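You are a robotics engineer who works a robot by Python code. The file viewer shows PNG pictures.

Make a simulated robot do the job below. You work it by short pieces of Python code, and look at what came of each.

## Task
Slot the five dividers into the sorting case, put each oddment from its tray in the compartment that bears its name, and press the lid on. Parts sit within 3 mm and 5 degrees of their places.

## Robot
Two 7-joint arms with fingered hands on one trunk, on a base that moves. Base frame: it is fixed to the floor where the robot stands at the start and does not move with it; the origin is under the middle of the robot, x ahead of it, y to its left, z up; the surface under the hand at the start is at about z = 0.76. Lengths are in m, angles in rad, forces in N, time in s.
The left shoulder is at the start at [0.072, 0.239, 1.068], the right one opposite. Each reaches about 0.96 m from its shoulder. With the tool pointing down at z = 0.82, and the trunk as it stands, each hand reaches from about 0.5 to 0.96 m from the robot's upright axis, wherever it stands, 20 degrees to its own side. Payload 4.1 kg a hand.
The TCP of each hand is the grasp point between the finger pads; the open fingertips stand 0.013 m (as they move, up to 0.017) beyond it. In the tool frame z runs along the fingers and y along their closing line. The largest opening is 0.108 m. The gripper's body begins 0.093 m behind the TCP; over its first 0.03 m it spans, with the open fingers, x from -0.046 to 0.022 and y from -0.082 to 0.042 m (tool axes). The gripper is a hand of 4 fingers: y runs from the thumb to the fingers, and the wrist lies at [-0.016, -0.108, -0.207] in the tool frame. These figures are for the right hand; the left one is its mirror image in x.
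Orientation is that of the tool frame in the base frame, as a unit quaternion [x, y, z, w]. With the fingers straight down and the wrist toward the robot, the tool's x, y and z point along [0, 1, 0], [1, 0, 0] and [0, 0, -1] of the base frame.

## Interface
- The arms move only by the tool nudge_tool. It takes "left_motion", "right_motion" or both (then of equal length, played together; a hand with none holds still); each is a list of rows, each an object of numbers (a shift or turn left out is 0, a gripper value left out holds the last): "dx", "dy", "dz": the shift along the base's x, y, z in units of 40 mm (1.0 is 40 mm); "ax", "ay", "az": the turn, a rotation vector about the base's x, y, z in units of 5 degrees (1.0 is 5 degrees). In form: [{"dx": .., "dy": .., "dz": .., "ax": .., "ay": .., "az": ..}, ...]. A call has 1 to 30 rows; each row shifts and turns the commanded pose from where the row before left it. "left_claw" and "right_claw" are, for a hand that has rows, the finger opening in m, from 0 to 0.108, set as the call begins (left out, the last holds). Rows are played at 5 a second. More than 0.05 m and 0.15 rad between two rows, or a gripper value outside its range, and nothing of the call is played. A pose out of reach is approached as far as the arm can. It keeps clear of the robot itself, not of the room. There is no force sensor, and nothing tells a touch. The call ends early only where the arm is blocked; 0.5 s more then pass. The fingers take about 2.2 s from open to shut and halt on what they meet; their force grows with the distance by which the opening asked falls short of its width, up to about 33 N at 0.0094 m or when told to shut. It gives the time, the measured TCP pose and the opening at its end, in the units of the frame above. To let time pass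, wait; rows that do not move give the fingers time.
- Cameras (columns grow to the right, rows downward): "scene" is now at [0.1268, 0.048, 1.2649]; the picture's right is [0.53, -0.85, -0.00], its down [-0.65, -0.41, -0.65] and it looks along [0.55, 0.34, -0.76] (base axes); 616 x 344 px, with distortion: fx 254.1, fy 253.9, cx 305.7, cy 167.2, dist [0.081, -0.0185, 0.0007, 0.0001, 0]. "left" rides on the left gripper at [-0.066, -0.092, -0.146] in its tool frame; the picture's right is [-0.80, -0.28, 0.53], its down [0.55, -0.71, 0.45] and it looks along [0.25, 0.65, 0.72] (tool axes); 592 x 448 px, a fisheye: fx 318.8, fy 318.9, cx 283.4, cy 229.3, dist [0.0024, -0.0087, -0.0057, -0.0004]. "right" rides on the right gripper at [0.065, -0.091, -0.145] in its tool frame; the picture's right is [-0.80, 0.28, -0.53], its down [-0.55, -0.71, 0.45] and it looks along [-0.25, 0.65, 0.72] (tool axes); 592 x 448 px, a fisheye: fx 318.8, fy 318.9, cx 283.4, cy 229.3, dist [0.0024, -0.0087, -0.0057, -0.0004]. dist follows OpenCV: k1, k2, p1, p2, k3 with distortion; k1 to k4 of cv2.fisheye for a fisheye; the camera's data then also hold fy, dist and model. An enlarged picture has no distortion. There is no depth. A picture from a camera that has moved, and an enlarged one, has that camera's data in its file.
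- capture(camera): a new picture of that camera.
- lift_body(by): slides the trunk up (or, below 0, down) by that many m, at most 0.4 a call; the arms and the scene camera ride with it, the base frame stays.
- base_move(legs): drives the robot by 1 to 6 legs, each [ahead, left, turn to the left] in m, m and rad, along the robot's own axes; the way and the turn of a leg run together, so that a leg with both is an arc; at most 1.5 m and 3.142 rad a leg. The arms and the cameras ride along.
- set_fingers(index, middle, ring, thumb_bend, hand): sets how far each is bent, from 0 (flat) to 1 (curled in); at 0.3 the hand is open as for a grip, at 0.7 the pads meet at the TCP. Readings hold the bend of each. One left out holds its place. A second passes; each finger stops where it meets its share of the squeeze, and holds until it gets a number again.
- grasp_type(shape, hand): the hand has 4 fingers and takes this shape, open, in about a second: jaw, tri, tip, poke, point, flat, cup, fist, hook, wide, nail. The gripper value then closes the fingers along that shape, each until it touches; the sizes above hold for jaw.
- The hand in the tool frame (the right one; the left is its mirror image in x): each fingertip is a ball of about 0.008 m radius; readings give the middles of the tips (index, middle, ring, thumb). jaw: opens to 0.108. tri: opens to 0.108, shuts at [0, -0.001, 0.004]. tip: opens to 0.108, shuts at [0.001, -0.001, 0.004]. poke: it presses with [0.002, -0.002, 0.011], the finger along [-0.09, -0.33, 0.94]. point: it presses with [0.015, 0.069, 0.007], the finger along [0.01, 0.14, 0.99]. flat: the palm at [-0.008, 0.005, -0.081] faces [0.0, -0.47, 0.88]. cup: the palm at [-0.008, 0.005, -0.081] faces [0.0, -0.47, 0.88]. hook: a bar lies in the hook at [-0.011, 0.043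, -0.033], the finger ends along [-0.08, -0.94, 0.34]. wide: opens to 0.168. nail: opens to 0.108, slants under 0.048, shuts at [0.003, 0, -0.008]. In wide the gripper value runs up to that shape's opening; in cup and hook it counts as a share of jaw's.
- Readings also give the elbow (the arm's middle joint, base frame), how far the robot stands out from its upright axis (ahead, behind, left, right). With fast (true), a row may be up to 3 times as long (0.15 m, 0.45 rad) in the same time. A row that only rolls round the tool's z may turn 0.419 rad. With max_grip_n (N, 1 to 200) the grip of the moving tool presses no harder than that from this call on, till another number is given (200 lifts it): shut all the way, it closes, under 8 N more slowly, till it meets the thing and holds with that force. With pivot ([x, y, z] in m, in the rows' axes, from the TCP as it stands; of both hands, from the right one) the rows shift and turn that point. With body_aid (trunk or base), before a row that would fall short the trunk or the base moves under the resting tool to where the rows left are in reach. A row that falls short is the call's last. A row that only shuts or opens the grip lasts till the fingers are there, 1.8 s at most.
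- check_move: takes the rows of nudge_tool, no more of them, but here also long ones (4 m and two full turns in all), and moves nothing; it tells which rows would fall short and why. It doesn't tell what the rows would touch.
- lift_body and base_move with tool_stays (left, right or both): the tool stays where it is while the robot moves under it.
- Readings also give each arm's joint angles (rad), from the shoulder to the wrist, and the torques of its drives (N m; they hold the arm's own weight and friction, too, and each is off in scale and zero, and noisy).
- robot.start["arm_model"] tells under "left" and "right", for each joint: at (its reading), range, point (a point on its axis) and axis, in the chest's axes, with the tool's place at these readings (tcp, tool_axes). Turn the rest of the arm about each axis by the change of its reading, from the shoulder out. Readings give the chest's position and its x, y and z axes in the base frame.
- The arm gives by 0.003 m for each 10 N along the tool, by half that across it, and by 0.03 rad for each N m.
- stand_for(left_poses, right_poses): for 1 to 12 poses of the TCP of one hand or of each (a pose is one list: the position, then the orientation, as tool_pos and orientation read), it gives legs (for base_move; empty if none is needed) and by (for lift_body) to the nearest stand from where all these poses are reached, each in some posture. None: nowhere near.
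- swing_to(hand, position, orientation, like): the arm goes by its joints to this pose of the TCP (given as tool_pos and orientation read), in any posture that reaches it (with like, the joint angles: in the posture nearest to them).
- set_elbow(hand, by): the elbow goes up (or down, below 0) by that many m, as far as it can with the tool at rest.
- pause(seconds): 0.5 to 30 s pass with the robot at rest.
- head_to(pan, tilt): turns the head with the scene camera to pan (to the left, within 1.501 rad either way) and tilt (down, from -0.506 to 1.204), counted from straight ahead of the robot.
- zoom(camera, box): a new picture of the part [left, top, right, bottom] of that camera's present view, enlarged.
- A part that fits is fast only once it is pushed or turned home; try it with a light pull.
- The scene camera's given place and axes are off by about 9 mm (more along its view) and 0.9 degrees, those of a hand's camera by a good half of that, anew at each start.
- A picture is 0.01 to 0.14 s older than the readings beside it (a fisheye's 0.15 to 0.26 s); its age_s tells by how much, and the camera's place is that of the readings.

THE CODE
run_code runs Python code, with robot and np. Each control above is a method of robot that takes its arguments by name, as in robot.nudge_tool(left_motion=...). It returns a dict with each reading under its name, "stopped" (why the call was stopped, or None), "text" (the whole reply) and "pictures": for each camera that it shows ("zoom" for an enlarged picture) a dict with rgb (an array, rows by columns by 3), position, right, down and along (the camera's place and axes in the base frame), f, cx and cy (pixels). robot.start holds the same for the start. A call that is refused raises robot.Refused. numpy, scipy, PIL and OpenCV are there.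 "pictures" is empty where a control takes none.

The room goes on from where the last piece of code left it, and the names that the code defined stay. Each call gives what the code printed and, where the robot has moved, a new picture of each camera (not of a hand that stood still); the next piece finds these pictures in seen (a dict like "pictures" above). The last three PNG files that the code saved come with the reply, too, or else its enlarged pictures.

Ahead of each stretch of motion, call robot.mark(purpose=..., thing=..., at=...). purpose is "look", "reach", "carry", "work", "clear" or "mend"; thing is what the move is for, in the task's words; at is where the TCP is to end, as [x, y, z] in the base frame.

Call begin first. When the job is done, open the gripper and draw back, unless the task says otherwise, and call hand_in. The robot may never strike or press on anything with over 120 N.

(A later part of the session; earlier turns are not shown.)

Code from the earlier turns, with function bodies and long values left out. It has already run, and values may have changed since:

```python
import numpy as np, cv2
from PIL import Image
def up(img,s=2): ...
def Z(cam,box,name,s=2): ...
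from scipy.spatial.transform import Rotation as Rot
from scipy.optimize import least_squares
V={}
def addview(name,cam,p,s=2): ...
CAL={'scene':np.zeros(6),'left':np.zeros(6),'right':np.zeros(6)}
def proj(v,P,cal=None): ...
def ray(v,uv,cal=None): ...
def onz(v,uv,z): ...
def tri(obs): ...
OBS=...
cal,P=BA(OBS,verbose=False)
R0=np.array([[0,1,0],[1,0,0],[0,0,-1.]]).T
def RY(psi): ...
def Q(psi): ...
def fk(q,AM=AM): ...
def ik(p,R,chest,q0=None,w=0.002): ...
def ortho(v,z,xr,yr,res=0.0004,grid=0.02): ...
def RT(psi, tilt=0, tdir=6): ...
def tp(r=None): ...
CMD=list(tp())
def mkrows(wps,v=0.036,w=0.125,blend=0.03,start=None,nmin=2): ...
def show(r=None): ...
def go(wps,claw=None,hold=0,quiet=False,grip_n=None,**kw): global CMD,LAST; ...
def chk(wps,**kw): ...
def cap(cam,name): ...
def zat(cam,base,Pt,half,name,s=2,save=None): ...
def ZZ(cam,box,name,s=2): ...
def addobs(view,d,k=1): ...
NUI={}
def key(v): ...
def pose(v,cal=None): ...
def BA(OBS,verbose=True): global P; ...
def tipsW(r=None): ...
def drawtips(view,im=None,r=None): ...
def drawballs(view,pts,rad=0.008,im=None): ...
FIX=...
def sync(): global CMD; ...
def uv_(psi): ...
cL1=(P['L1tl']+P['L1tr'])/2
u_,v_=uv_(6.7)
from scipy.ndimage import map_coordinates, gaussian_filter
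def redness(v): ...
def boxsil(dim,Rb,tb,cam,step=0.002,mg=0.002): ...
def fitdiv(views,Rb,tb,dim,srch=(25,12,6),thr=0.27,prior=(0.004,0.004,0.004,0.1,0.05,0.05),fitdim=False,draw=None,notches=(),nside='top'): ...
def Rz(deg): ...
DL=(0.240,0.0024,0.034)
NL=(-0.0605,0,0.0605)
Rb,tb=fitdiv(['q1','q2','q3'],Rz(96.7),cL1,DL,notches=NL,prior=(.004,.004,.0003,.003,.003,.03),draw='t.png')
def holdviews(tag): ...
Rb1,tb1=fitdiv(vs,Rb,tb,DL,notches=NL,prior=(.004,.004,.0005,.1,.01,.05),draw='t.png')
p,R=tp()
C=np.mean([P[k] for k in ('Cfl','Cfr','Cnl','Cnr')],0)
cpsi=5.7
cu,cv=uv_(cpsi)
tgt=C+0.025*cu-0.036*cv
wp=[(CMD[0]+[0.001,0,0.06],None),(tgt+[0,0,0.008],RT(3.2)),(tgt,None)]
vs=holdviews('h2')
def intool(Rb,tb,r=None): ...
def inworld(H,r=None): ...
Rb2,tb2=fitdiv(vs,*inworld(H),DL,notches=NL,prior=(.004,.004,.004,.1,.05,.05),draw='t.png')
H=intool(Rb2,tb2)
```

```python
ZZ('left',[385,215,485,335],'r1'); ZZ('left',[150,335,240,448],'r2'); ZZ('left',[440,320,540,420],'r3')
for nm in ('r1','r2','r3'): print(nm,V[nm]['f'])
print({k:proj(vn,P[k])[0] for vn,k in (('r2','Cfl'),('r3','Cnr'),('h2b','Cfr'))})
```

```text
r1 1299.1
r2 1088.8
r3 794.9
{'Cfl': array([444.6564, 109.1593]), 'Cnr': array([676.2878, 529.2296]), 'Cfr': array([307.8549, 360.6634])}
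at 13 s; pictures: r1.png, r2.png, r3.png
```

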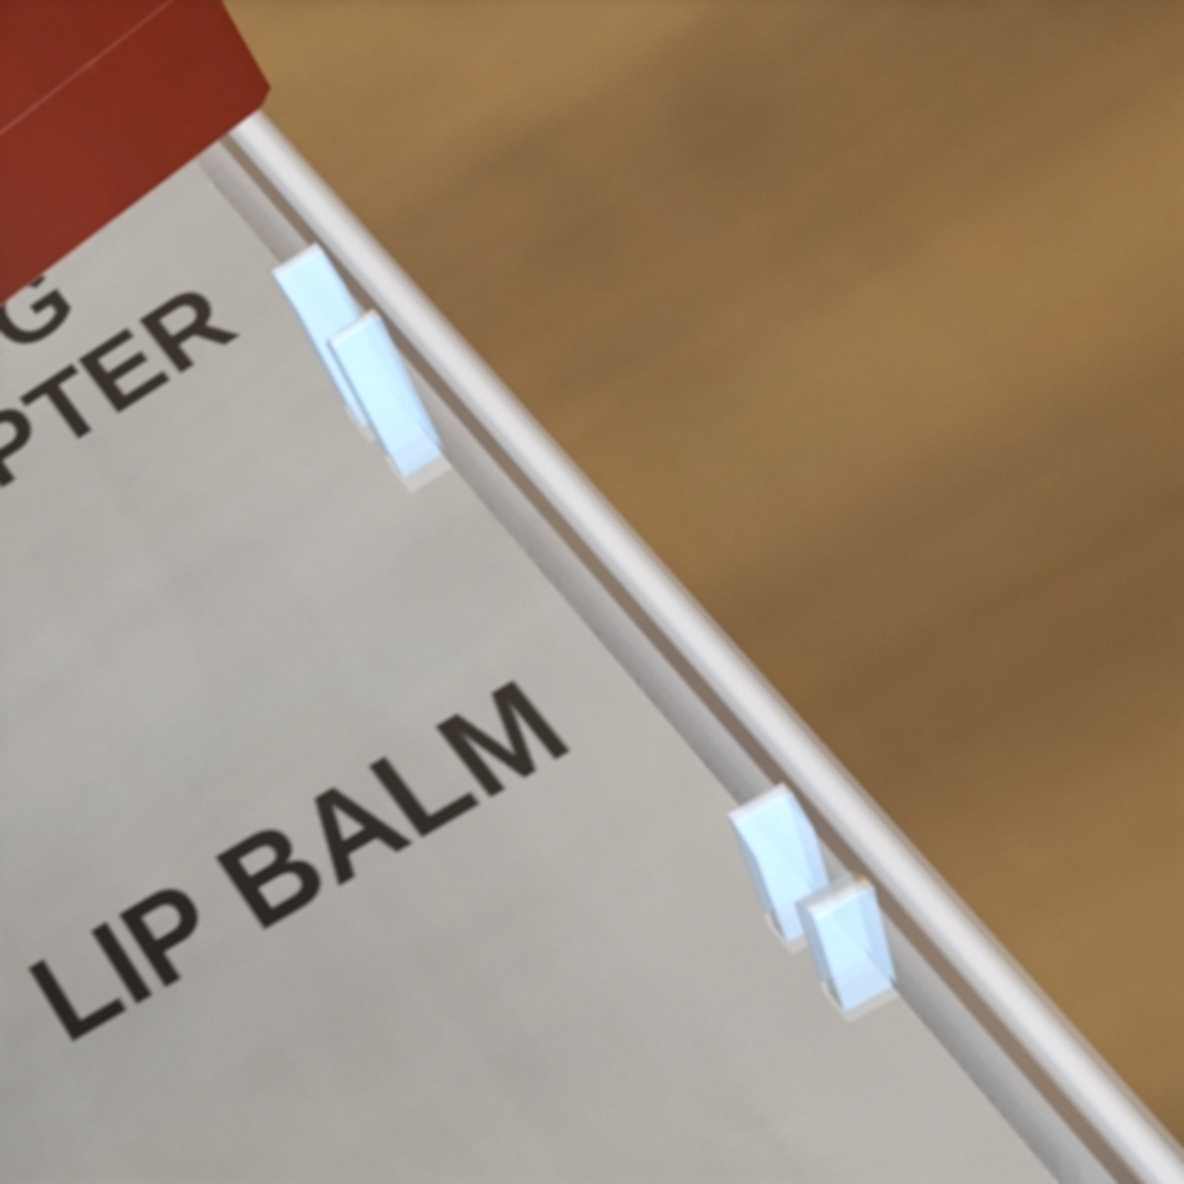

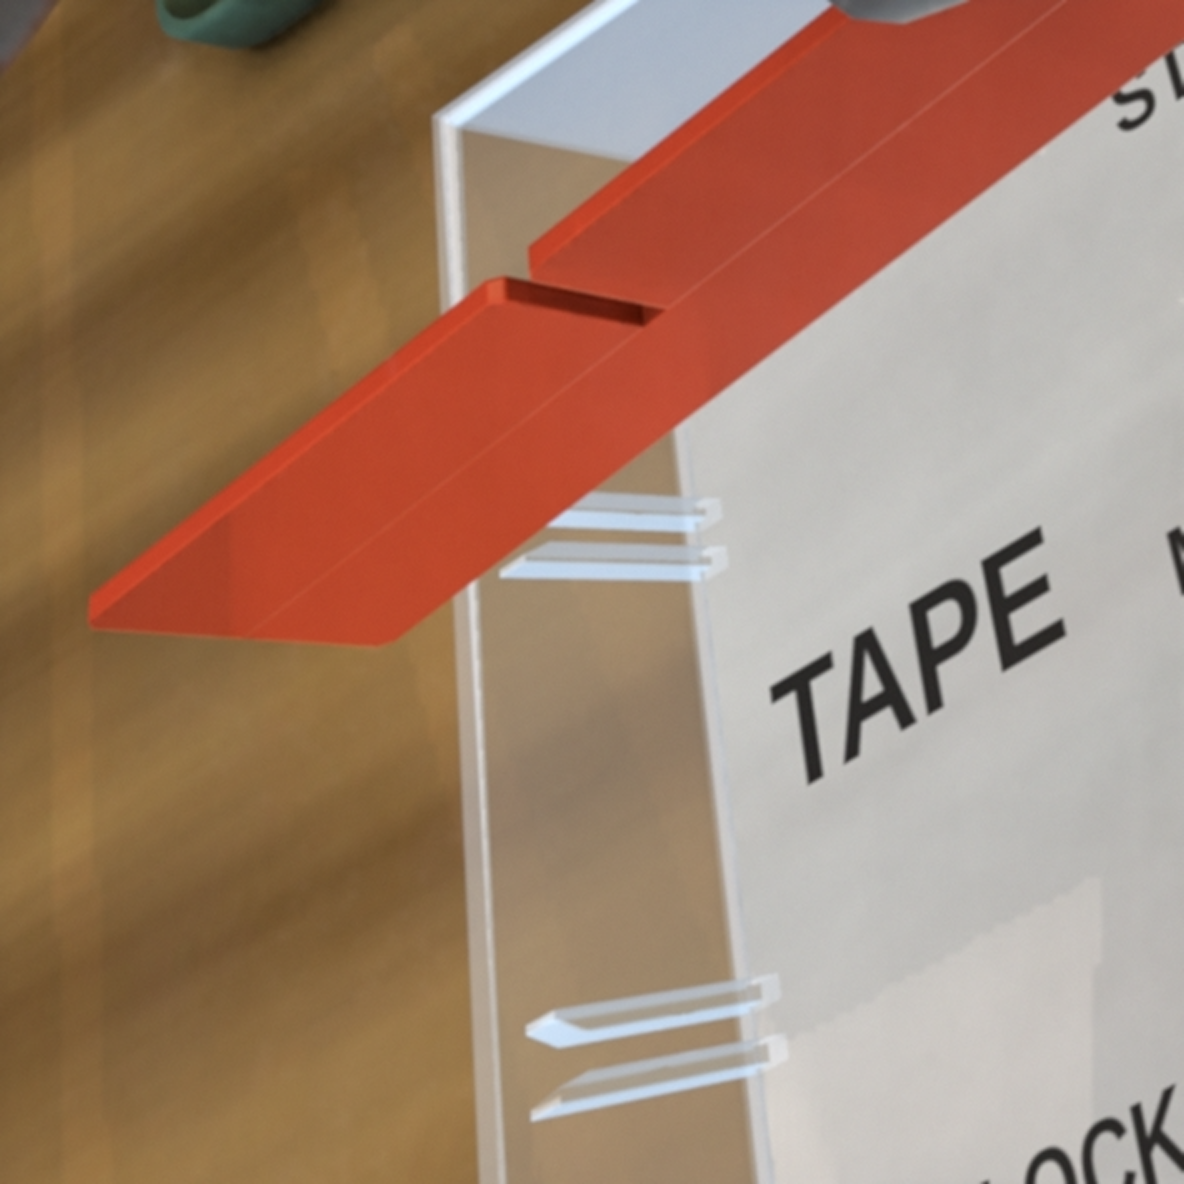

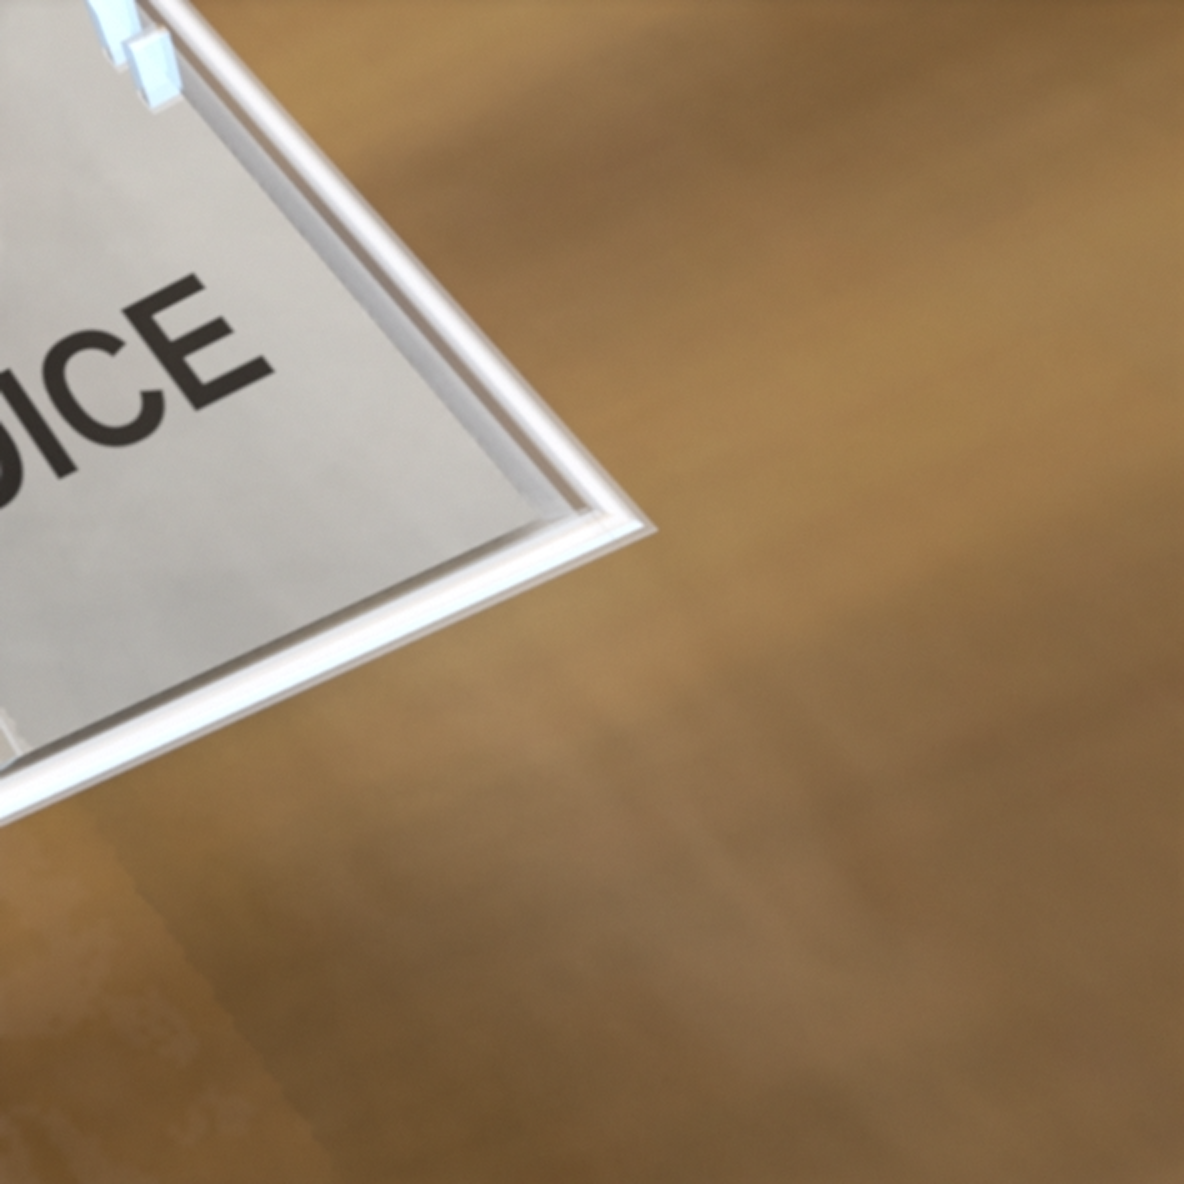

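```python
ZF=0.7615
def patch(vn,c,half=(0.014,0.028),res=0.0002,psi=None):
    v=V[vn]; u_,v_=uv_(cpsi if psi is None else psi)
    a=np.arange(half[0],-half[0]-1e-9,-res); b=np.arange(half[1],-half[1]-1e-9,-res); A,B=np.meshgrid(a,b,indexing='ij')
    Pp=c+A.reshape(-1,1)*u_+B.reshape(-1,1)*v_; u=(proj(v,Pp)+.5)/v['s']-.5
    mx,my=u[:,0].reshape(A.shape).astype(np.float32),u[:,1].reshape(A.shape).astype(np.float32)
    ok=(mx>0)&(my>0)&(mx<v['rgb'].shape[1]-1)&(my<v['rgb'].shape[0]-1)
    return cv2.remap(v['rgb'],mx,my,cv2.INTER_CUBIC),ok
LAB=[['cell','mem','card','plug'],['tape','tm','thread','lip'],['pad','comp','whi','dice']]
LC={}
for i in range(3):
    for j in range(4):
        c=C+cu*(1-i)*0.0505+cv*(1.5-j)*0.0605; c[2]=ZF; LC['T'+LAB[i][j]]=c
def gray(im): return cv2.GaussianBlur(im.astype(np.float32).mean(2),(0,0),1.5)
TPL={}
for n,c in LC.items():
    im,ok=patch('h',c,(0.009,0.021)); TPL[n]=gray(im); OBS[n]={'h':tuple(proj('h',c)[0])}
def matchlab(vn,n,c,S=0.005,minc=0.8):
    im,ok=patch(vn,c,(0.009+S,0.021+S)); k=int(round(S/0.0002))
    if not ok[k:-k,k:-k].all(): return None
    cc=cv2.matchTemplate(gray(im),TPL[n],cv2.TM_CCOEFF_NORMED); iy,ix=np.unravel_index(cc.argmax(),cc.shape)
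    if cc.max()<minc or min(iy,ix)==0 or iy==cc.shape[0]-1 or ix==cc.shape[1]-1: return None
    sub=lambda a,b,c_:0.5*(a-c_)/(a-2*b+c_)
    fy=iy+sub(*cc[iy-1:iy+2,ix]);fx=ix+sub(*cc[iy,ix-1:ix+2])
    return c+cu*(k-fy)*0.0002+cv*(k-fx)*0.0002,cc.max()
for k,b in zip('defg',([290,270,400,380],[200,340,310,448],[330,330,450,448],[390,310,500,420])):
    addview('h2'+k,'left',robot.zoom(camera='left',box=b)['pictures']['zoom'])
for n,c in LC.items():
    got=[]
    for vn in ('g','n','j','k','l','i','h2d','h2e','h2f','h2g','r1','r2'):
        m=matchlab(vn,n,c)
        if m: OBS[n][vn]=tuple(proj(vn,m[0])[0]); got.append('%s %.2f'%(vn,m[1]))
    print(n,got)
addobs('r2',{'Cfl':(432,116),'Cifl':(462,128)}); addobs('r3',{'Cnr':(659,529)}); addobs('h2b',{'Cfr':(146,184)},2)
import inspect
def BA(OBS,verbose=True):
    global P
    names=[n for n in OBS if len({key(V[v]) for v in OBS[n]})>1]; P0=np.array([P[n] if n in P else tri(OBS[n]) for n in names]); cams=list(CAL)
    keys=sorted({key(V[v]) for n in names for v in OBS[n]})
    sig={'scene':np.array([.005,.005,.010,.009,.009,.009]),'left':np.array([.003,.003,.005,.005,.005,.005]),'right':np.array([.003,.003,.005,.005,.005,.005])}
    sn=np.array([.0008]*3+[.0012]*3); allk=cams+keys; nk=6*len(allk)
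    byv={}
    for i,n in enumerate(names):
        for v,uv in OBS[n].items(): byv.setdefault(v,[]).append((i,uv,0.7 if n[0]=='T' else 2.0))
    byv={v:(np.array([a[0] for a in L]),np.array([a[1] for a in L],float),np.array([a[2] for a in L])[:,None]) for v,L in byv.items()}
    def res(x):
        cal={c:x[6*i:6*i+6] for i,c in enumerate(allk)}; Pp=x[nk:].reshape(-1,3); r=[]
        for v,(ii,uv,sg) in byv.items(): r.append(((proj(v,Pp[ii],cal)-uv)/sg).ravel())
        c2={c:cal[c] for c in cams}
        for v,p,uv,sg in FIX: r.append((proj(v,p,c2 if V[v]['cam']!='scene' else cal)[0]-uv)/sg)
        for c in cams: r.append(cal[c]/sig[c])
        for k in keys: r.append(cal[k]/sn)
        return np.concatenate(r)
    x0=np.concatenate([CAL[c] for c in cams]+[NUI.get(k,np.zeros(6)) for k in keys]+[P0.ravel()])
    s=least_squares(res,x0,x_scale=0.001,loss='soft_l1',max_nfev=30)
    cal={c:s.x[6*i:6*i+6] for i,c in enumerate(allk)}; P=dict(zip(names,s.x[nk:].reshape(-1,3)))
    for c in cams: CAL[c]=cal[c]
    for k in keys: NUI[k]=cal[k]
    sd=np.sqrt(np.diag(np.linalg.inv(s.jac.T@s.jac)))
    if verbose:
        for n in names: print(n,P[n],'maxres %.1f'%max(np.abs(proj(v,P[n])[0]-uv).max() for v,uv in OBS[n].items()))
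        for i,c in enumerate(allk): print(c if isinstance(c,str) else (c[0],)+tuple(map(float,c[1:])),cal[c]*1000,'+-',np.round(sd[6*i:6*i+6]*1000,1))
BA(OBS)
```

```text
Tcell ['g 0.98', 'n 0.98', 'j 0.97']
Tmem ['g 0.98', 'n 0.98', 'l 0.97']
Tcard ['g 0.98', 'n 0.98', 'k 0.98', 'l 0.98']
Tplug ['n 0.98', 'k 0.97', 'l 0.96']
Ttape ['g 0.99', 'n 0.99', 'j 0.99', 'i 0.93', 'h2e 0.98', 'r2 0.99']
Ttm ['g 0.98', 'n 0.99', 'j 0.98', 'k 0.97', 'h2e 0.98']
Tthread ['n 0.99', 'k 0.99', 'l 0.98', 'i 0.85', 'h2d 0.98']
Tlip ['n 0.99', 'l 0.97', 'i 0.81', 'r1 0.97']
Tpad ['n 0.99', 'j 0.98', 'i 0.86']
Tcomp ['n 0.99', 'i 0.82']
Twhi ['n 0.99', 'i 0.85', 'h2f 0.98']
Tdice ['n 0.99', 'l 0.98', 'i 0.94', 'h2g 0.98']
L1tl [0.5113 0.4831 0.7966] maxres 1.7
L1tr [0.5391 0.2459 0.7957] maxres 2.3
L1br [0.5381 0.2453 0.7651] maxres 3.0
L2tf [0.8076 0.127  0.7968] maxres 2.5
L2tn [0.5731 0.1021 0.7965] maxres 1.3
L2bn [0.574  0.1016 0.7622] maxres 3.1
S1tf [0.7043 0.5098 0.7975] maxres 1.9
S1bf [0.7057 0.5099 0.7632] maxres 0.9
S1tn [0.5574 0.5    0.7967] maxres 4.0
S1bn [0.5585 0.5009 0.7625] maxres 2.0
S2tf [0.8237 0.3388 0.796 ] maxres 1.0
S2tn [0.6749 0.323  0.7975] maxres 2.6
S2bn [0.6776 0.324  0.7629] maxres 1.9
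S3tf [0.7881 0.316  0.7965] maxres 2.1
S3tn [0.6415 0.2952 0.7956] maxres 3.7
S3bn [0.6434 0.2957 0.7626] maxres 1.5
lidfl [0.82   0.302  0.7674] maxres 0.7
lidfr [0.8365 0.1396 0.7674] maxres 1.0
lidnr [0.5843 0.1133 0.7656] maxres 3.5
lidnl [0.5677 0.2764 0.7656] maxres 3.1
spool [0.5504 0.218  0.7907] maxres 0.6
dice [0.5544 0.3475 0.7808] maxres 1.2
compass [0.6465 0.3875 0.7736] maxres 3.2
tape [0.7183 0.3689 0.7807] maxres 1.7
Cfl [0.4471 0.3987 0.7999] maxres 2.2
Cfr [0.4717 0.1539 0.7994] maxres 0.9
Cnl [0.2917 0.3833 0.7994] maxres 1.8
Cnr [0.3165 0.1383 0.7998] maxres 2.2
Tcell [0.4225 0.363  0.7636] maxres 0.3
Tmem [0.4285 0.3031 0.7636] maxres 0.3
Tcard [0.4345 0.2431 0.7635] maxres 0.3
Tplug [0.4404 0.1832 0.7635] maxres 0.2
Ttape [0.3724 0.3581 0.7636] maxres 0.5
Ttm [0.3784 0.2981 0.7637] maxres 0.3
Tthread [0.3844 0.2382 0.7636] maxres 0.4
Tlip [0.3904 0.1782 0.7636] maxres 0.4
Tpad [0.3223 0.3531 0.7638] maxres 0.3
Tcomp [0.3283 0.2932 0.7636] maxres 0.2
Twhi [0.3343 0.2332 0.7636] maxres 0.1
Tdice [0.3403 0.1733 0.7636] maxres 0.3
scene [  6.4558  -6.1615 -18.0395   4.2183  -9.0394  -3.9475] +- [2.1 1.7 1.5 2.9 3.2 2.3]
left [-0.2365  2.5523 -0.0072  6.8232  1.7954  0.5778] +- [0.7 0.9 1.9 3.5 2.6 2.3]
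right [  1.8274  -1.1336 -11.5626  -2.8078   2.529    1.3263] +- [1.1 0.9 2.3 3.  3.7 2.6]
('left', 0.323, 0.1627, 0.9942) [ 0.1016 -0.6475 -0.0632 -0.1439  0.1191 -1.1288] +- [0.6 0.7 0.6 1.1 1.2 1.1]
('left', 0.3554, 0.4011, 1.1734) [ 0.0976 -0.2925  0.064  -0.2563 -0.226   0.5468] +- [0.7 0.7 0.7 1.1 1.1 1. ]
('left', 0.4497, 0.2593, 0.9878) [-0.1264  0.4227 -0.1263  0.1083 -0.0709 -0.0131] +- [0.6 0.7 0.6 1.1 1.1 1. ]
('right', 0.4715, 0.08, 1.1953) [-0.282   1.2127 -0.4385  0.2798  0.3352 -0.0072] +- [0.8 1.2 0.9 1.2 1.2 1.2]
('scene', 0.1268, 0.048, 1.2649) [ 0.0054  0.1542  0.176  -0.0509 -0.2101 -0.1905] +- [0.7 0.6 0.7 1.  1.  0.9]
('scene', 0.1271, 0.0482, 1.444) [ 0.1931 -0.4853  0.371  -0.0072 -0.4699  0.1338] +- [0.7 0.8 0.8 1.  1.  0.9]
at 13 s; pictures: 059_zoom.png, 060_zoom.png, 061_zoom.png
```

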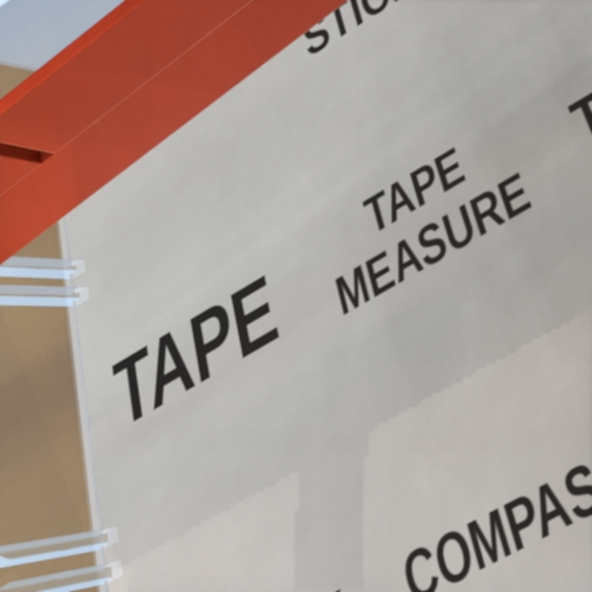

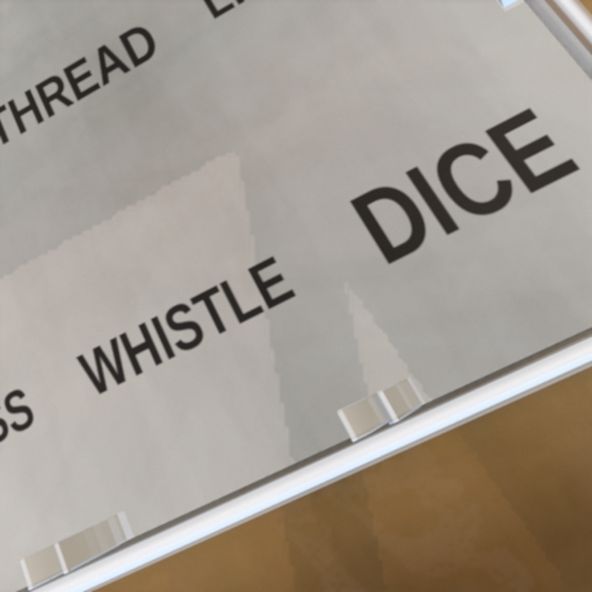

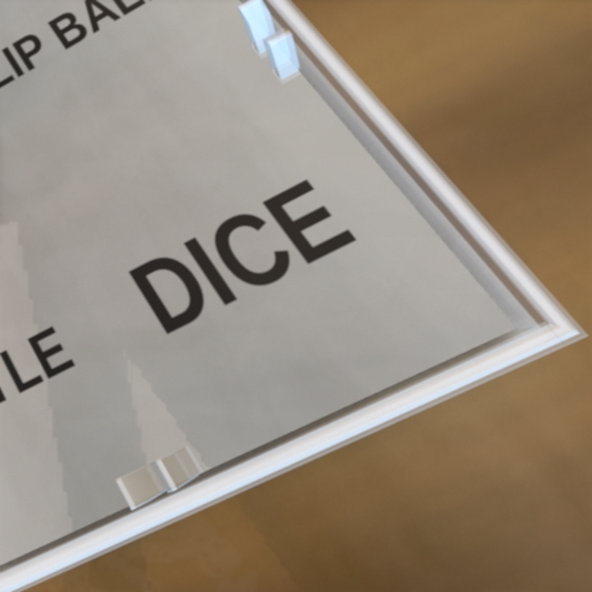

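```python
C=np.mean([P[k] for k in ('Cfl','Cfr','Cnl','Cnr')],0); cpsi=5.73; cu,cv=uv_(cpsi); ZT=C[2]; ZF=0.7636
def tocase(p): d_=np.array(p)-C; return np.array([d_@cu,d_@cv,d_[2]])
def fromcase(q): return C+q[0]*cu+q[1]*cv+np.array([0,0,q[2]])
print(C,[tocase(P[k])*1000 for k in ('Cfl','Cfr','Cnl','Cnr')])
def onv(vn,uv,vv):
    t,dd=ray(vn,uv); s=(vv-(t-C)@cv)/(dd@cv); return t+s*dd
# rib tips, left wall (seen from the side) and right wall (seen from above)
for uv in ((501,572),(526,1028),(531,1114)): print('L',tocase(onv('r2',uv,0.1205))*1000)
for uv in ((415,244),(397,267),(275,406),(254,430)): print('Lg',tocase(onv('g',uv,0.1205))*1000)
for uv in ((274,269),(317,244),(332,335),(376,310),(730,814),(783,784),(810,908),(867,879)): print('R',tocase(onz('r1',uv,ZT-0.005))*1000)
print('inner corner',tocase(onz('r2',(462,128),ZT))*1000)
Rb2,tb2=fitdiv(vs,Rb2,tb2,DL,notches=NL,prior=(.004,.004,.004,.1,.05,.05),srch=(10,5))
print(tocase(tb2)*1000,Rot.from_matrix(Rb2).as_euler('zyx',degrees=True))
Rb3,tb3=fitdiv(vs+['r1','r2'],Rb2,tb2,DL,notches=NL,prior=(.004,.004,.004,.1,.05,.05),srch=(6,5),fitdim=True)
print(tocase(tb3)*1000,Rot.from_matrix(Rb3).as_euler('zyx',degrees=True))
ZZ('scene',[270,200,350,260],'r4')
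im=up(V['r4']['rgb']).copy(); pts,_,_=boxsil(DL,Rb2,tb2,pose(V['r4'])[1],step=.002,mg=0)
for q in proj('r4',pts@Rb2.T+tb2): cv2.circle(im,tuple(np.round(q).astype(int)),1,(0,255,0),-1)
Image.fromarray(im).save('r4.png')
```

```text
[0.3818 0.2685 0.7997] [array([ 78.034 , 123.0067,   0.2437]), array([  78.0834, -123.0618,   -0.2152]), array([-78.1276, 123.1535,  -0.213 ]), array([ -77.9898, -123.0984,    0.1845])]
L [ 21.8657 120.5     -4.1171]
L [-21.144  120.5     -3.8109]
L [-28.1833 120.5     -3.796 ]
Lg [ 28.9901 120.5     -4.1355]
Lg [ 22.1002 120.5     -4.6908]
Lg [-21.2226 120.5     -4.1562]
Lg [-28.3415 120.5     -4.0864]
R [  29.5575 -116.4293   -5.    ]
R [  29.3547 -120.1346   -5.    ]
R [  22.3264 -116.5662   -5.    ]
R [  22.1174 -120.2401   -5.    ]
R [ -20.7871 -116.2824   -5.    ]
R [ -20.8001 -120.0757   -5.    ]
R [ -27.9029 -116.3257   -5.    ]
R [ -28.0423 -120.1611   -5.    ]
inner corner [ 73.9327 118.1242   0.    ]
fit n 230 inl 225 med 0.13 dx mm [-0.83  0.36  0.46] rot deg [ 0.06 -0.04 -0.11] ddim [ 0. -0. -0.]
[24.8532 -1.8594 49.727 ] [99.7592  3.6652 -1.2698]
fit n 400 inl 394 med 0.14 dx mm [0.06 0.04 0.05] rot deg [ 0.11  0.05 -0.04] ddim [ 0.02 -0.01 -0.14]
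[24.8154 -1.8002 49.7743] [99.7187  3.7611 -1.3337]
at 13 s; pictures: r4.png
```

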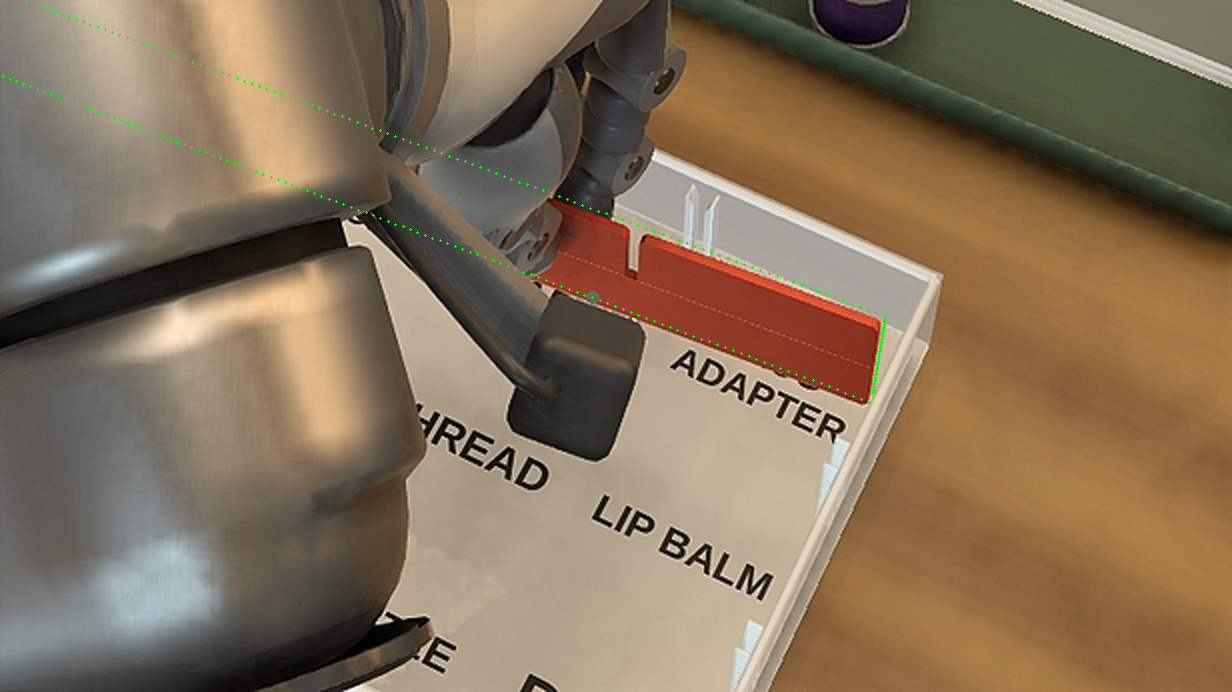

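```python
DL=(0.2392,0.0024,0.0338); NL=(-0.06,0,0.06)
Rb2,tb2=fitdiv(vs+['r1','r2'],Rb2,tb2,DL,notches=NL,prior=(.004,.004,.004,.1,.05,.05),srch=(6,5))
print(tocase(tb2)*1000,Rot.from_matrix(Rb2).as_euler('zyx',degrees=True))
def toolfor(Rb,tb,Rt,tt):
    D=Rt@Rb.T; return tt+D@(CMD[0]-tb),D@CMD[1]
pT,RTt=toolfor(Rb2,tb2,Rz(cpsi+90),fromcase([0.025,0,0.0375]))
print(pT,Rot.from_matrix(RTt@R0.T).as_euler('zyx',degrees=True))
chk([(pT,RTt),(pT-[0,0,.042],None)])
H=intool(Rb2,tb2)
```

```text
fit n 401 inl 394 med 0.15 dx mm [-0.27  0.4   0.49] rot deg [ 0.03  0.02 -0.03] ddim [ 0. -0. -0.]
[24.5015 -2.1534 50.2417] [99.7339  3.6897 -1.2942]
[0.409  0.2371 0.8328] [-0.7281 -3.7703  1.0358]
3 every row is in reach
left fingertips at the last pose, as now bent (base frame): [[0.415, 0.228, 0.787], [0.414, 0.246, 0.787], [0.4, 0.263, 0.862], [0.402, 0.236, 0.787]]
at 13 s; pictures: scene
```

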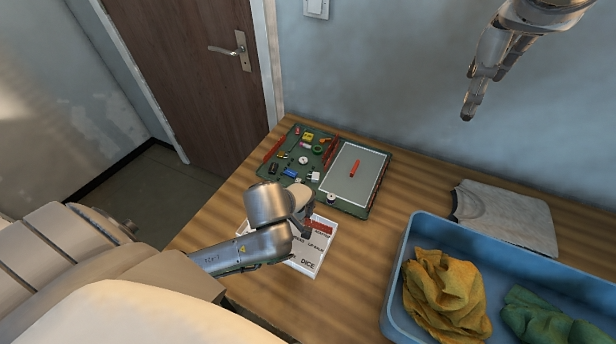

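```python
def quietzoom(cam,base,Pt,half,name):
    u=proj(base,Pt)[0]; Hh,Ww=V[base]['rgb'].shape[:2]
    if not (5<u[0]<Ww-5 and 5<u[1]<Hh-5): return None
    hy=half if cam!='scene' else int(half*0.56)
    x0=int(np.clip(round(u[0]-half),0,Ww-2*half)); y0=int(np.clip(round(u[1]-hy),0,Hh-2*hy))
    addview(name,cam,robot.zoom(camera=cam,box=[x0,y0,x0+2*half,y0+2*hy])['pictures']['zoom']); return name
LOC={}
def locate(tag,cam='left',labels=None,minc=0.85,half=60):
    cap(cam,tag); k=key(V[tag]); NUI.pop(k,None); ob=[]
    for n in labels or LC:
        vn=quietzoom(cam,tag,P[n],half if cam=='left' else 50,tag+n)
        if vn is None: continue
        m=matchlab(vn,n,P[n],minc=minc)
        if m: ob.append((vn,n,proj(vn,m[0])[0],m[1]))
    sn=np.array([.002,.002,.001,.002,.002,.005])
    def res(x):
        cal=dict(CAL); cal[k]=x
        return np.concatenate([(proj(vn,P[n],cal)[0]-uv)/0.7 for vn,n,uv,_ in ob]+[x/sn])
    s=least_squares(res,np.zeros(6),x_scale=.001,loss='soft_l1'); NUI[k]=s.x; LOC[tag]=ob
    print('labels',[(n,round(float(c_),2)) for _,n,_,c_ in ob],'nui',np.round(s.x*1000,2),'maxres %.1f'%(np.abs(s.fun[:-6]).max()*.7 if ob else -1))
def divviews(tag,Rb,tb,dim,xs=None,half=50):
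    out=[]
    for i,x in enumerate(xs if xs is not None else np.array([-.45,-.2,.2,.42])*dim[0]):
        vn=quietzoom('left',tag,tb+Rb@np.array([x,0,-0.017]),half,tag+'v%d'%i)
        if vn: out.append(vn)
    return out
def report(Rb,tb,dim):
    e=Rot.from_matrix(Rz(-cpsi)@Rb).as_euler('zyx',degrees=True)
    print('top centre',np.round(tocase(tb)*1000,2),'euler',np.round(e,2),'bottom ends',[np.round(tocase(tb+Rb@np.array([s*dim[0]/2,0,-dim[2]]))*1000,1) for s in (-1,1)])
def measure(tag,dim,notches,nside='top',loc=True,draw='t.png',srch=(25,10,5)):
    global H,RB,TB
    if loc: locate(tag)
    else: cap('left',tag)
    Rb,tb=inworld(H); vs=divviews(tag,Rb,tb,dim)
    RB,TB=fitdiv(vs,Rb,tb,dim,notches=notches,nside=nside,prior=(.004,.004,.004,.1,.05,.05),draw=draw,srch=srch)
    H=intool(RB,TB); report(RB,TB,dim)
r=go([(pT,RTt)],v=0.008,w=0.035)
measure('h3',DL,NL)
```

```text
t 14.8 stopped None pos [0.4088 0.2375 0.8336] err mm [-0.2  0.4  0.8] rot err deg [-0.01 -0.05  0.03] grip 0.0 chest z 1.2487
 tips [[-0.0086, 0.008, 0.0041], [0.0109, 0.0058, 0.004], [0.0271, -0.0044, -0.0715], [-0.0014, -0.006, 0.003]] q [-0.166, 0.616, -0.634, 2.442, -0.138, -1.408, 0.806] tau [5.61, 6.93, 5.13, 7.27, -1.54, 1.11, -0.03]
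labels [('Ttape', 0.99), ('Ttm', 0.96), ('Tthread', 0.97), ('Tlip', 0.94), ('Twhi', 0.97), ('Tdice', 0.97)] nui [ 0.85 -0.54  0.33 -0.19  0.96  0.5 ] maxres 1.2
fit n 363 inl 356 med 0.37 dx mm [ 0.36  1.15 -1.18] rot deg [ 0.   -0.53  0.41] ddim [ 0. -0. -0.]
top centre [25.5   0.24 36.63] euler [90.32 -0.2   0.5 ] bottom ends [array([  26.3, -119.1,    1.8]), array([ 25. , 120.1,   3.9])]
at 15 s; pictures: scene, left
```

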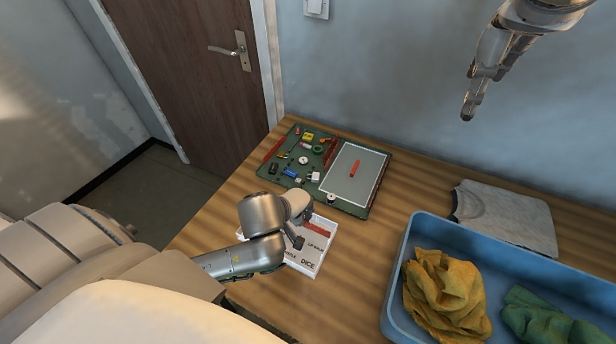

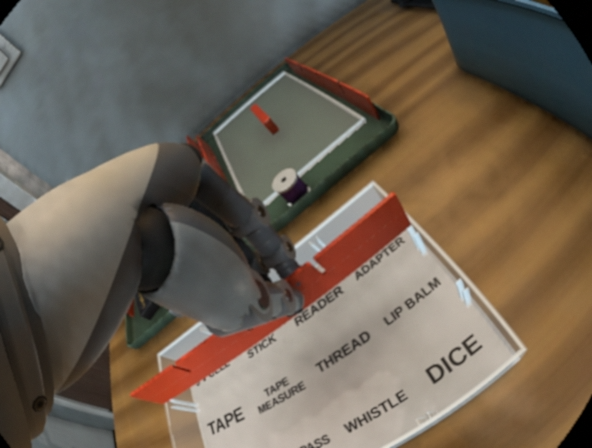

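```python
measure('h4',DL,NL,draw='t4.png')
print(V['h3']['position'],V['h4']['position'],[V[k]['position'] for k in V if k.startswith('h3v')])
```

```text
labels [('Ttape', 0.99), ('Ttm', 0.96), ('Tthread', 0.97), ('Tlip', 0.94), ('Twhi', 0.97), ('Tdice', 0.97)] nui [ 0.85 -0.54  0.33 -0.19  0.95  0.5 ] maxres 1.2
fit n 367 inl 361 med 0.14 dx mm [0.07 0.17 0.21] rot deg [-0.12  0.08 -0.08] ddim [ 0. -0. -0.]
top centre [25.33  0.31 36.84] euler [90.24 -0.32  0.43] bottom ends [array([  26. , -119. ,    2.2]), array([ 25. , 120.2,   3.9])]
[0.3057 0.1691 0.9715] [0.3057 0.1691 0.9715] [array([0.3057, 0.1691, 0.9715]), array([0.3057, 0.1691, 0.9715]), array([0.3057, 0.1691, 0.9715]), array([0.3057, 0.1691, 0.9715])]
at 15 s; pictures: none, as the robot has not moved
```

View /workdir/runs/start0/t4.png

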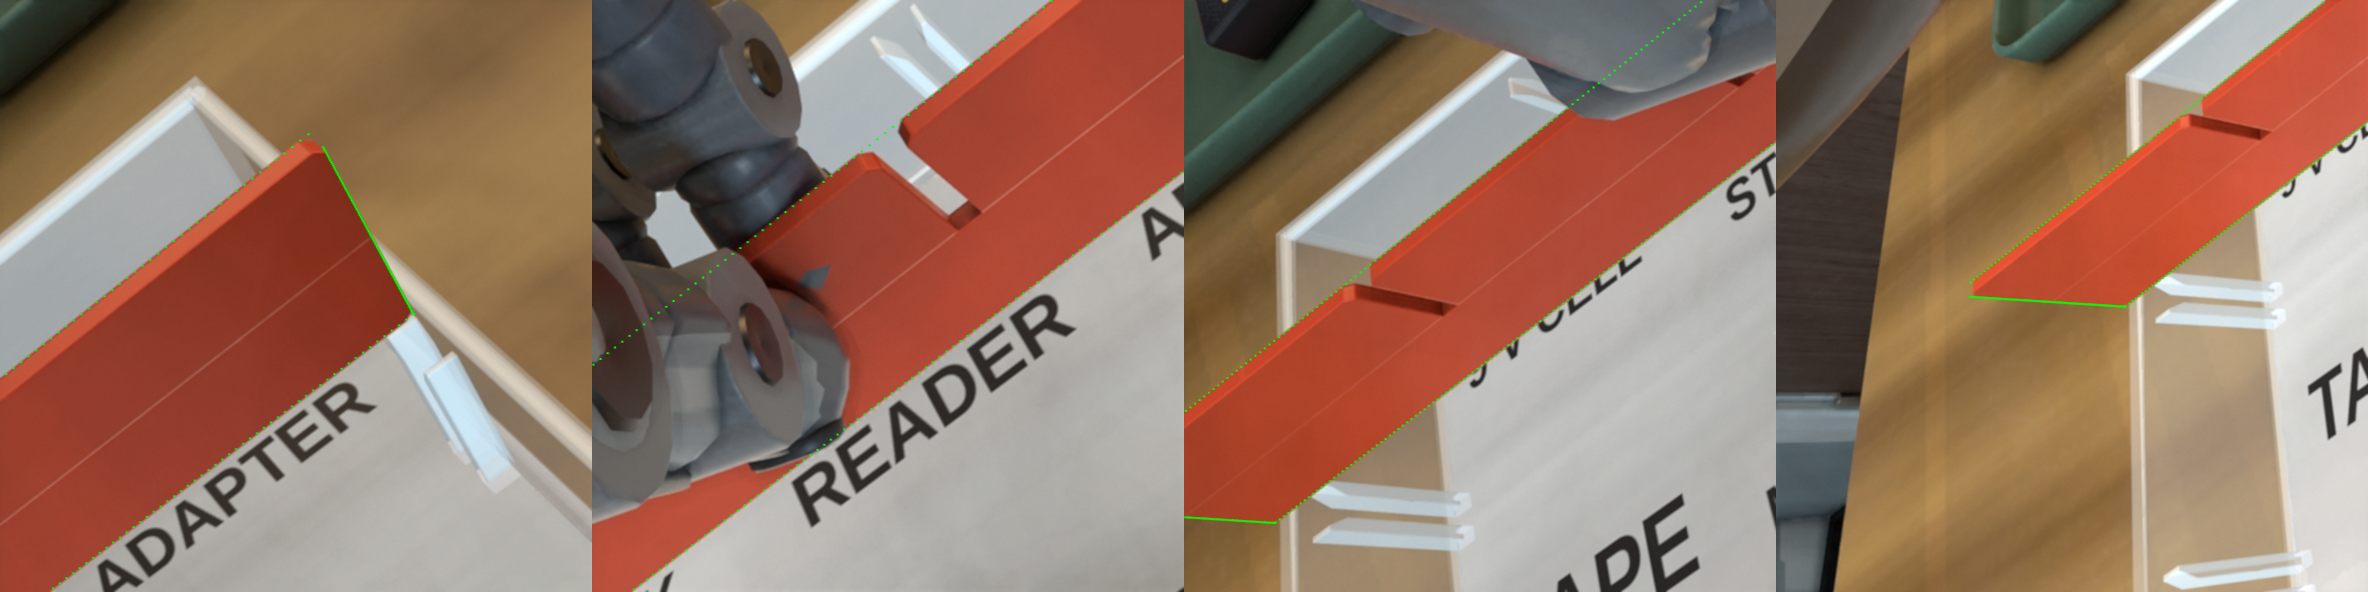

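```python
_fd=fitdiv
def montage(ims,name):
    ims=[cv2.copyMakeBorder(i,0,592-i.shape[0],0,616-i.shape[1],cv2.BORDER_CONSTANT) for i in ims]
    if len(ims)%2: ims.append(np.zeros_like(ims[0]))
    Image.fromarray(np.vstack([np.hstack(ims[i:i+2]) for i in range(0,len(ims),2)])).save(name)
def drawdiv(views,Rb,tb,dim,name):
    ims=[]
    for vn in views:
        im=V[vn]['rgb'].copy(); pts,_,_=boxsil(dim,Rb,tb,pose(V[vn])[1],step=.0015,mg=0)
        for q in (proj(vn,pts@Rb.T+tb)+.5)/V[vn]['s']-.5:
            if np.abs(q).max()<3000: cv2.circle(im,tuple(np.round(q*16).astype(int)),8,(0,255,0),-1,cv2.LINE_AA,4)
        ims.append(im)
    montage(ims,name)
def measure(tag,dim,notches,nside='top',loc=True,srch=(25,10,5),xs=None,prior=(.004,.004,.004,.1,.05,.05)):
    global H,RB,TB,VS
    if loc: locate(tag)
    else: cap('left',tag)
    Rb,tb=inworld(H); VS=divviews(tag,Rb,tb,dim,xs)
    RB,TB=fitdiv(VS,Rb,tb,dim,notches=notches,nside=nside,prior=prior,srch=srch)
    RB,TB=fitdiv(VS,RB,TB,dim,notches=notches,nside=nside,prior=prior,srch=(5,4))
    drawdiv(VS,RB,TB,dim,tag+'.png'); H=intool(RB,TB); report(RB,TB,dim)
p1,R1=toolfor(RB,TB,Rz(cpsi+90),fromcase([0.0251,0,0.0355]))
r=go([(p1,R1),(p1-[0,0,0.016],None)],v=0.004,w=0.01,blend=0.001)
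measure('h5',DL,NL)
```

```text
t 16.9 stopped None pos [0.4081 0.237  0.8153] err mm [-0.5  0.3 -0.4] rot err deg [0.05 0.08 0.26] grip 0.0 chest z 1.2487
 tips [[-0.0096, 0.0079, 0.0038], [0.0096, 0.0057, 0.0034], [0.0271, -0.0044, -0.0715], [-0.0014, -0.006, 0.003]] q [-0.187, 0.609, -0.635, 2.4, -0.148, -1.356, 0.81] tau [4.02, 5.7, 4.39, 7.53, -1.43, 0.87, 0.09]
labels [('Ttape', 0.98), ('Ttm', 0.96), ('Tthread', 0.96), ('Tlip', 0.93), ('Twhi', 0.97), ('Tdice', 0.98)] nui [ 0.55 -1.03  0.01 -0.85  1.09  1.73] maxres 1.2
fit n 339 inl 329 med 0.15 dx mm [0.7  0.58 1.4 ] rot deg [-1.27  0.71 -0.35] ddim [ 0. -0. -0.]
fit n 339 inl 330 med 0.14 dx mm [0.   0.01 0.01] rot deg [-0.  0. -0.] ddim [ 0. -0. -0.]
top centre [24.02  0.6  19.72] euler [89.86 -1.15 -0.64] bottom ends [array([  24.4, -119.4,  -12.7]), array([ 25. , 119.8, -15.4])]
at 17 s; pictures: scene, left, h5.png
```

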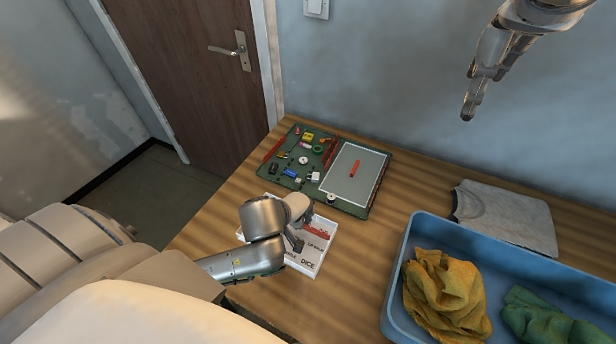

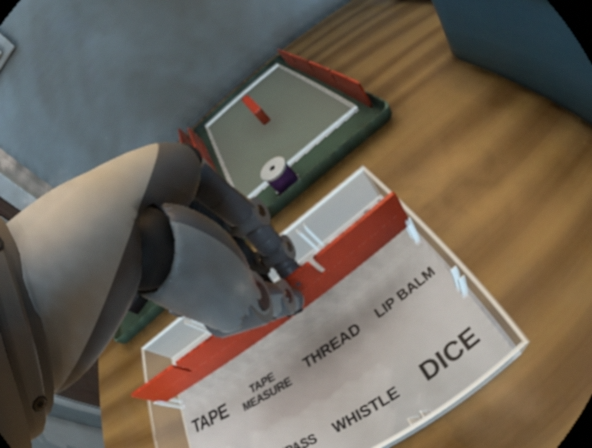

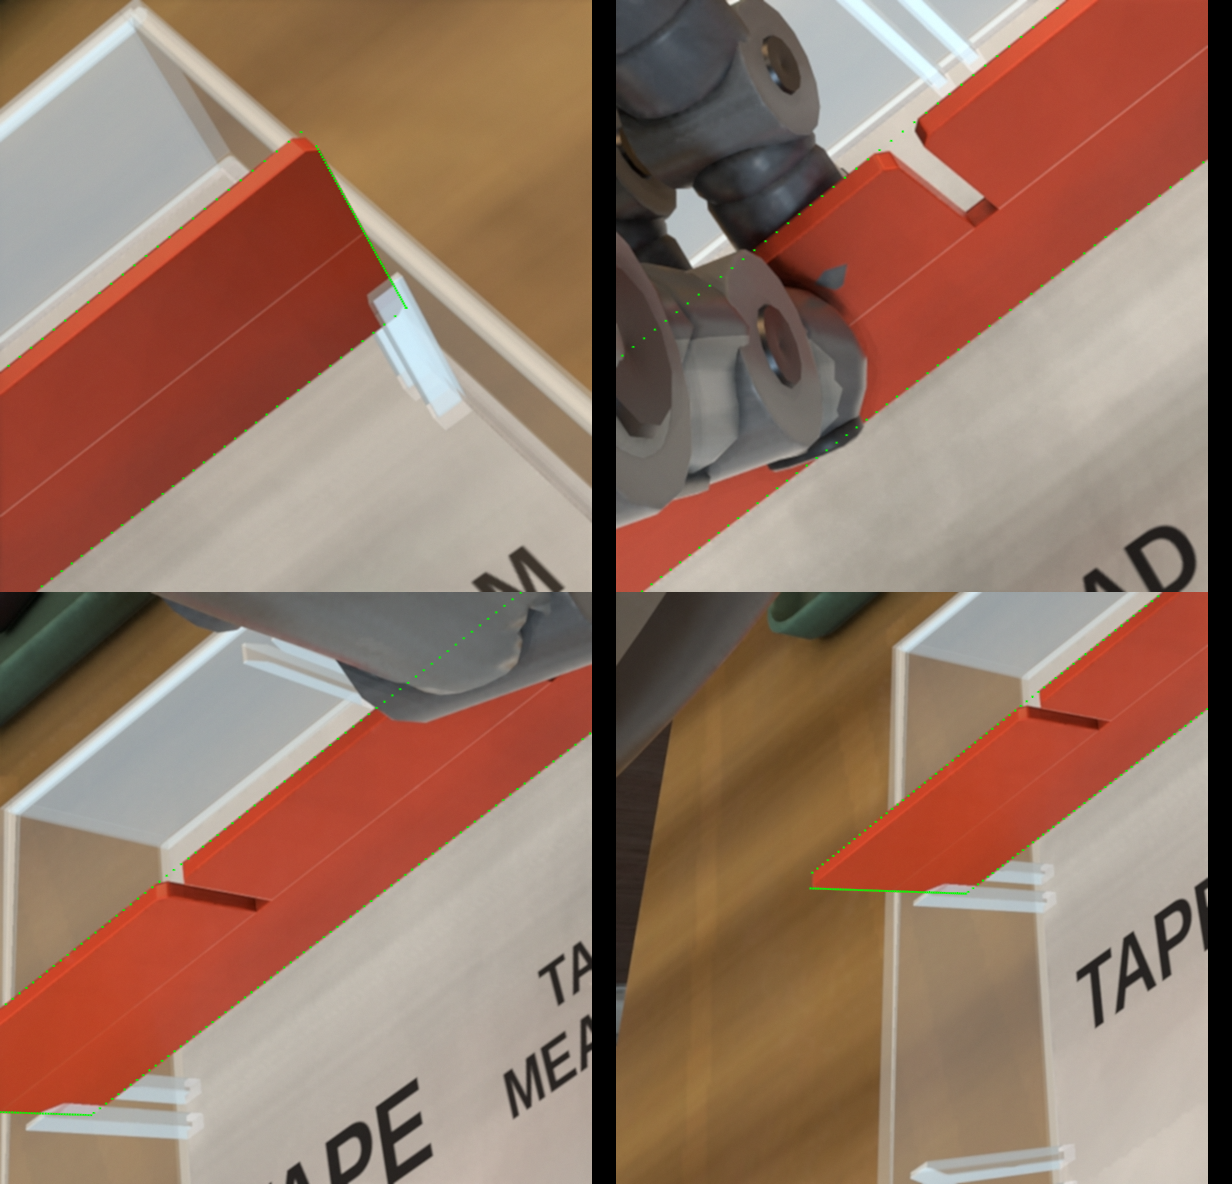

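```python
robot.mark(purpose='work',thing='first long divider',at=[float(CMD[0][0]),float(CMD[0][1]),float(CMD[0][2]-0.0245)])
r=go([(CMD[0]+0.0007*cu-0.0004*cv+[0,0,-0.0245],None)],v=0.006)
measure('h6',DL,NL)
```

```text
t 18.8 stopped None pos [0.4079 0.2351 0.7948] err mm [-1.4 -1.3  3.6] rot err deg [ 0.22 -0.08 -0.06] grip 0.0 chest z 1.2479
 tips [[-0.0098, 0.0062, 0.0044], [0.0081, 0.0052, 0.0042], [0.0271, -0.0044, -0.0715], [-0.0014, -0.006, 0.003]] q [-0.208, 0.6, -0.641, 2.339, -0.168, -1.281, 0.81] tau [4.14, 6.85, 3.07, 6.68, -0.68, 0.63, 0.01]
labels [('Ttape', 0.97), ('Ttm', 0.95), ('Tthread', 0.93), ('Tlip', 0.92), ('Twhi', 0.96), ('Tdice', 0.97)] nui [ 1.08 -0.79 -0.56  0.03  1.75 11.4 ] maxres 0.6
fit n 297 inl 278 med 0.14 dx mm [ 1.41 -1.94 -2.11] rot deg [ 1.38 -0.36  0.04] ddim [-0. -0. -0.]
fit n 295 inl 277 med 0.13 dx mm [-0.01 -0.02 -0.02] rot deg [ 0.   -0.01  0.01] ddim [ 0. -0. -0.]
top centre [25.83  0.08 -2.77] euler [89.59  0.06 -0.11] bottom ends [array([  24.9, -119.6,  -36.3]), array([ 26.6, 119.6, -36.8])]
at 19 s; pictures: scene, left, h6.png
```

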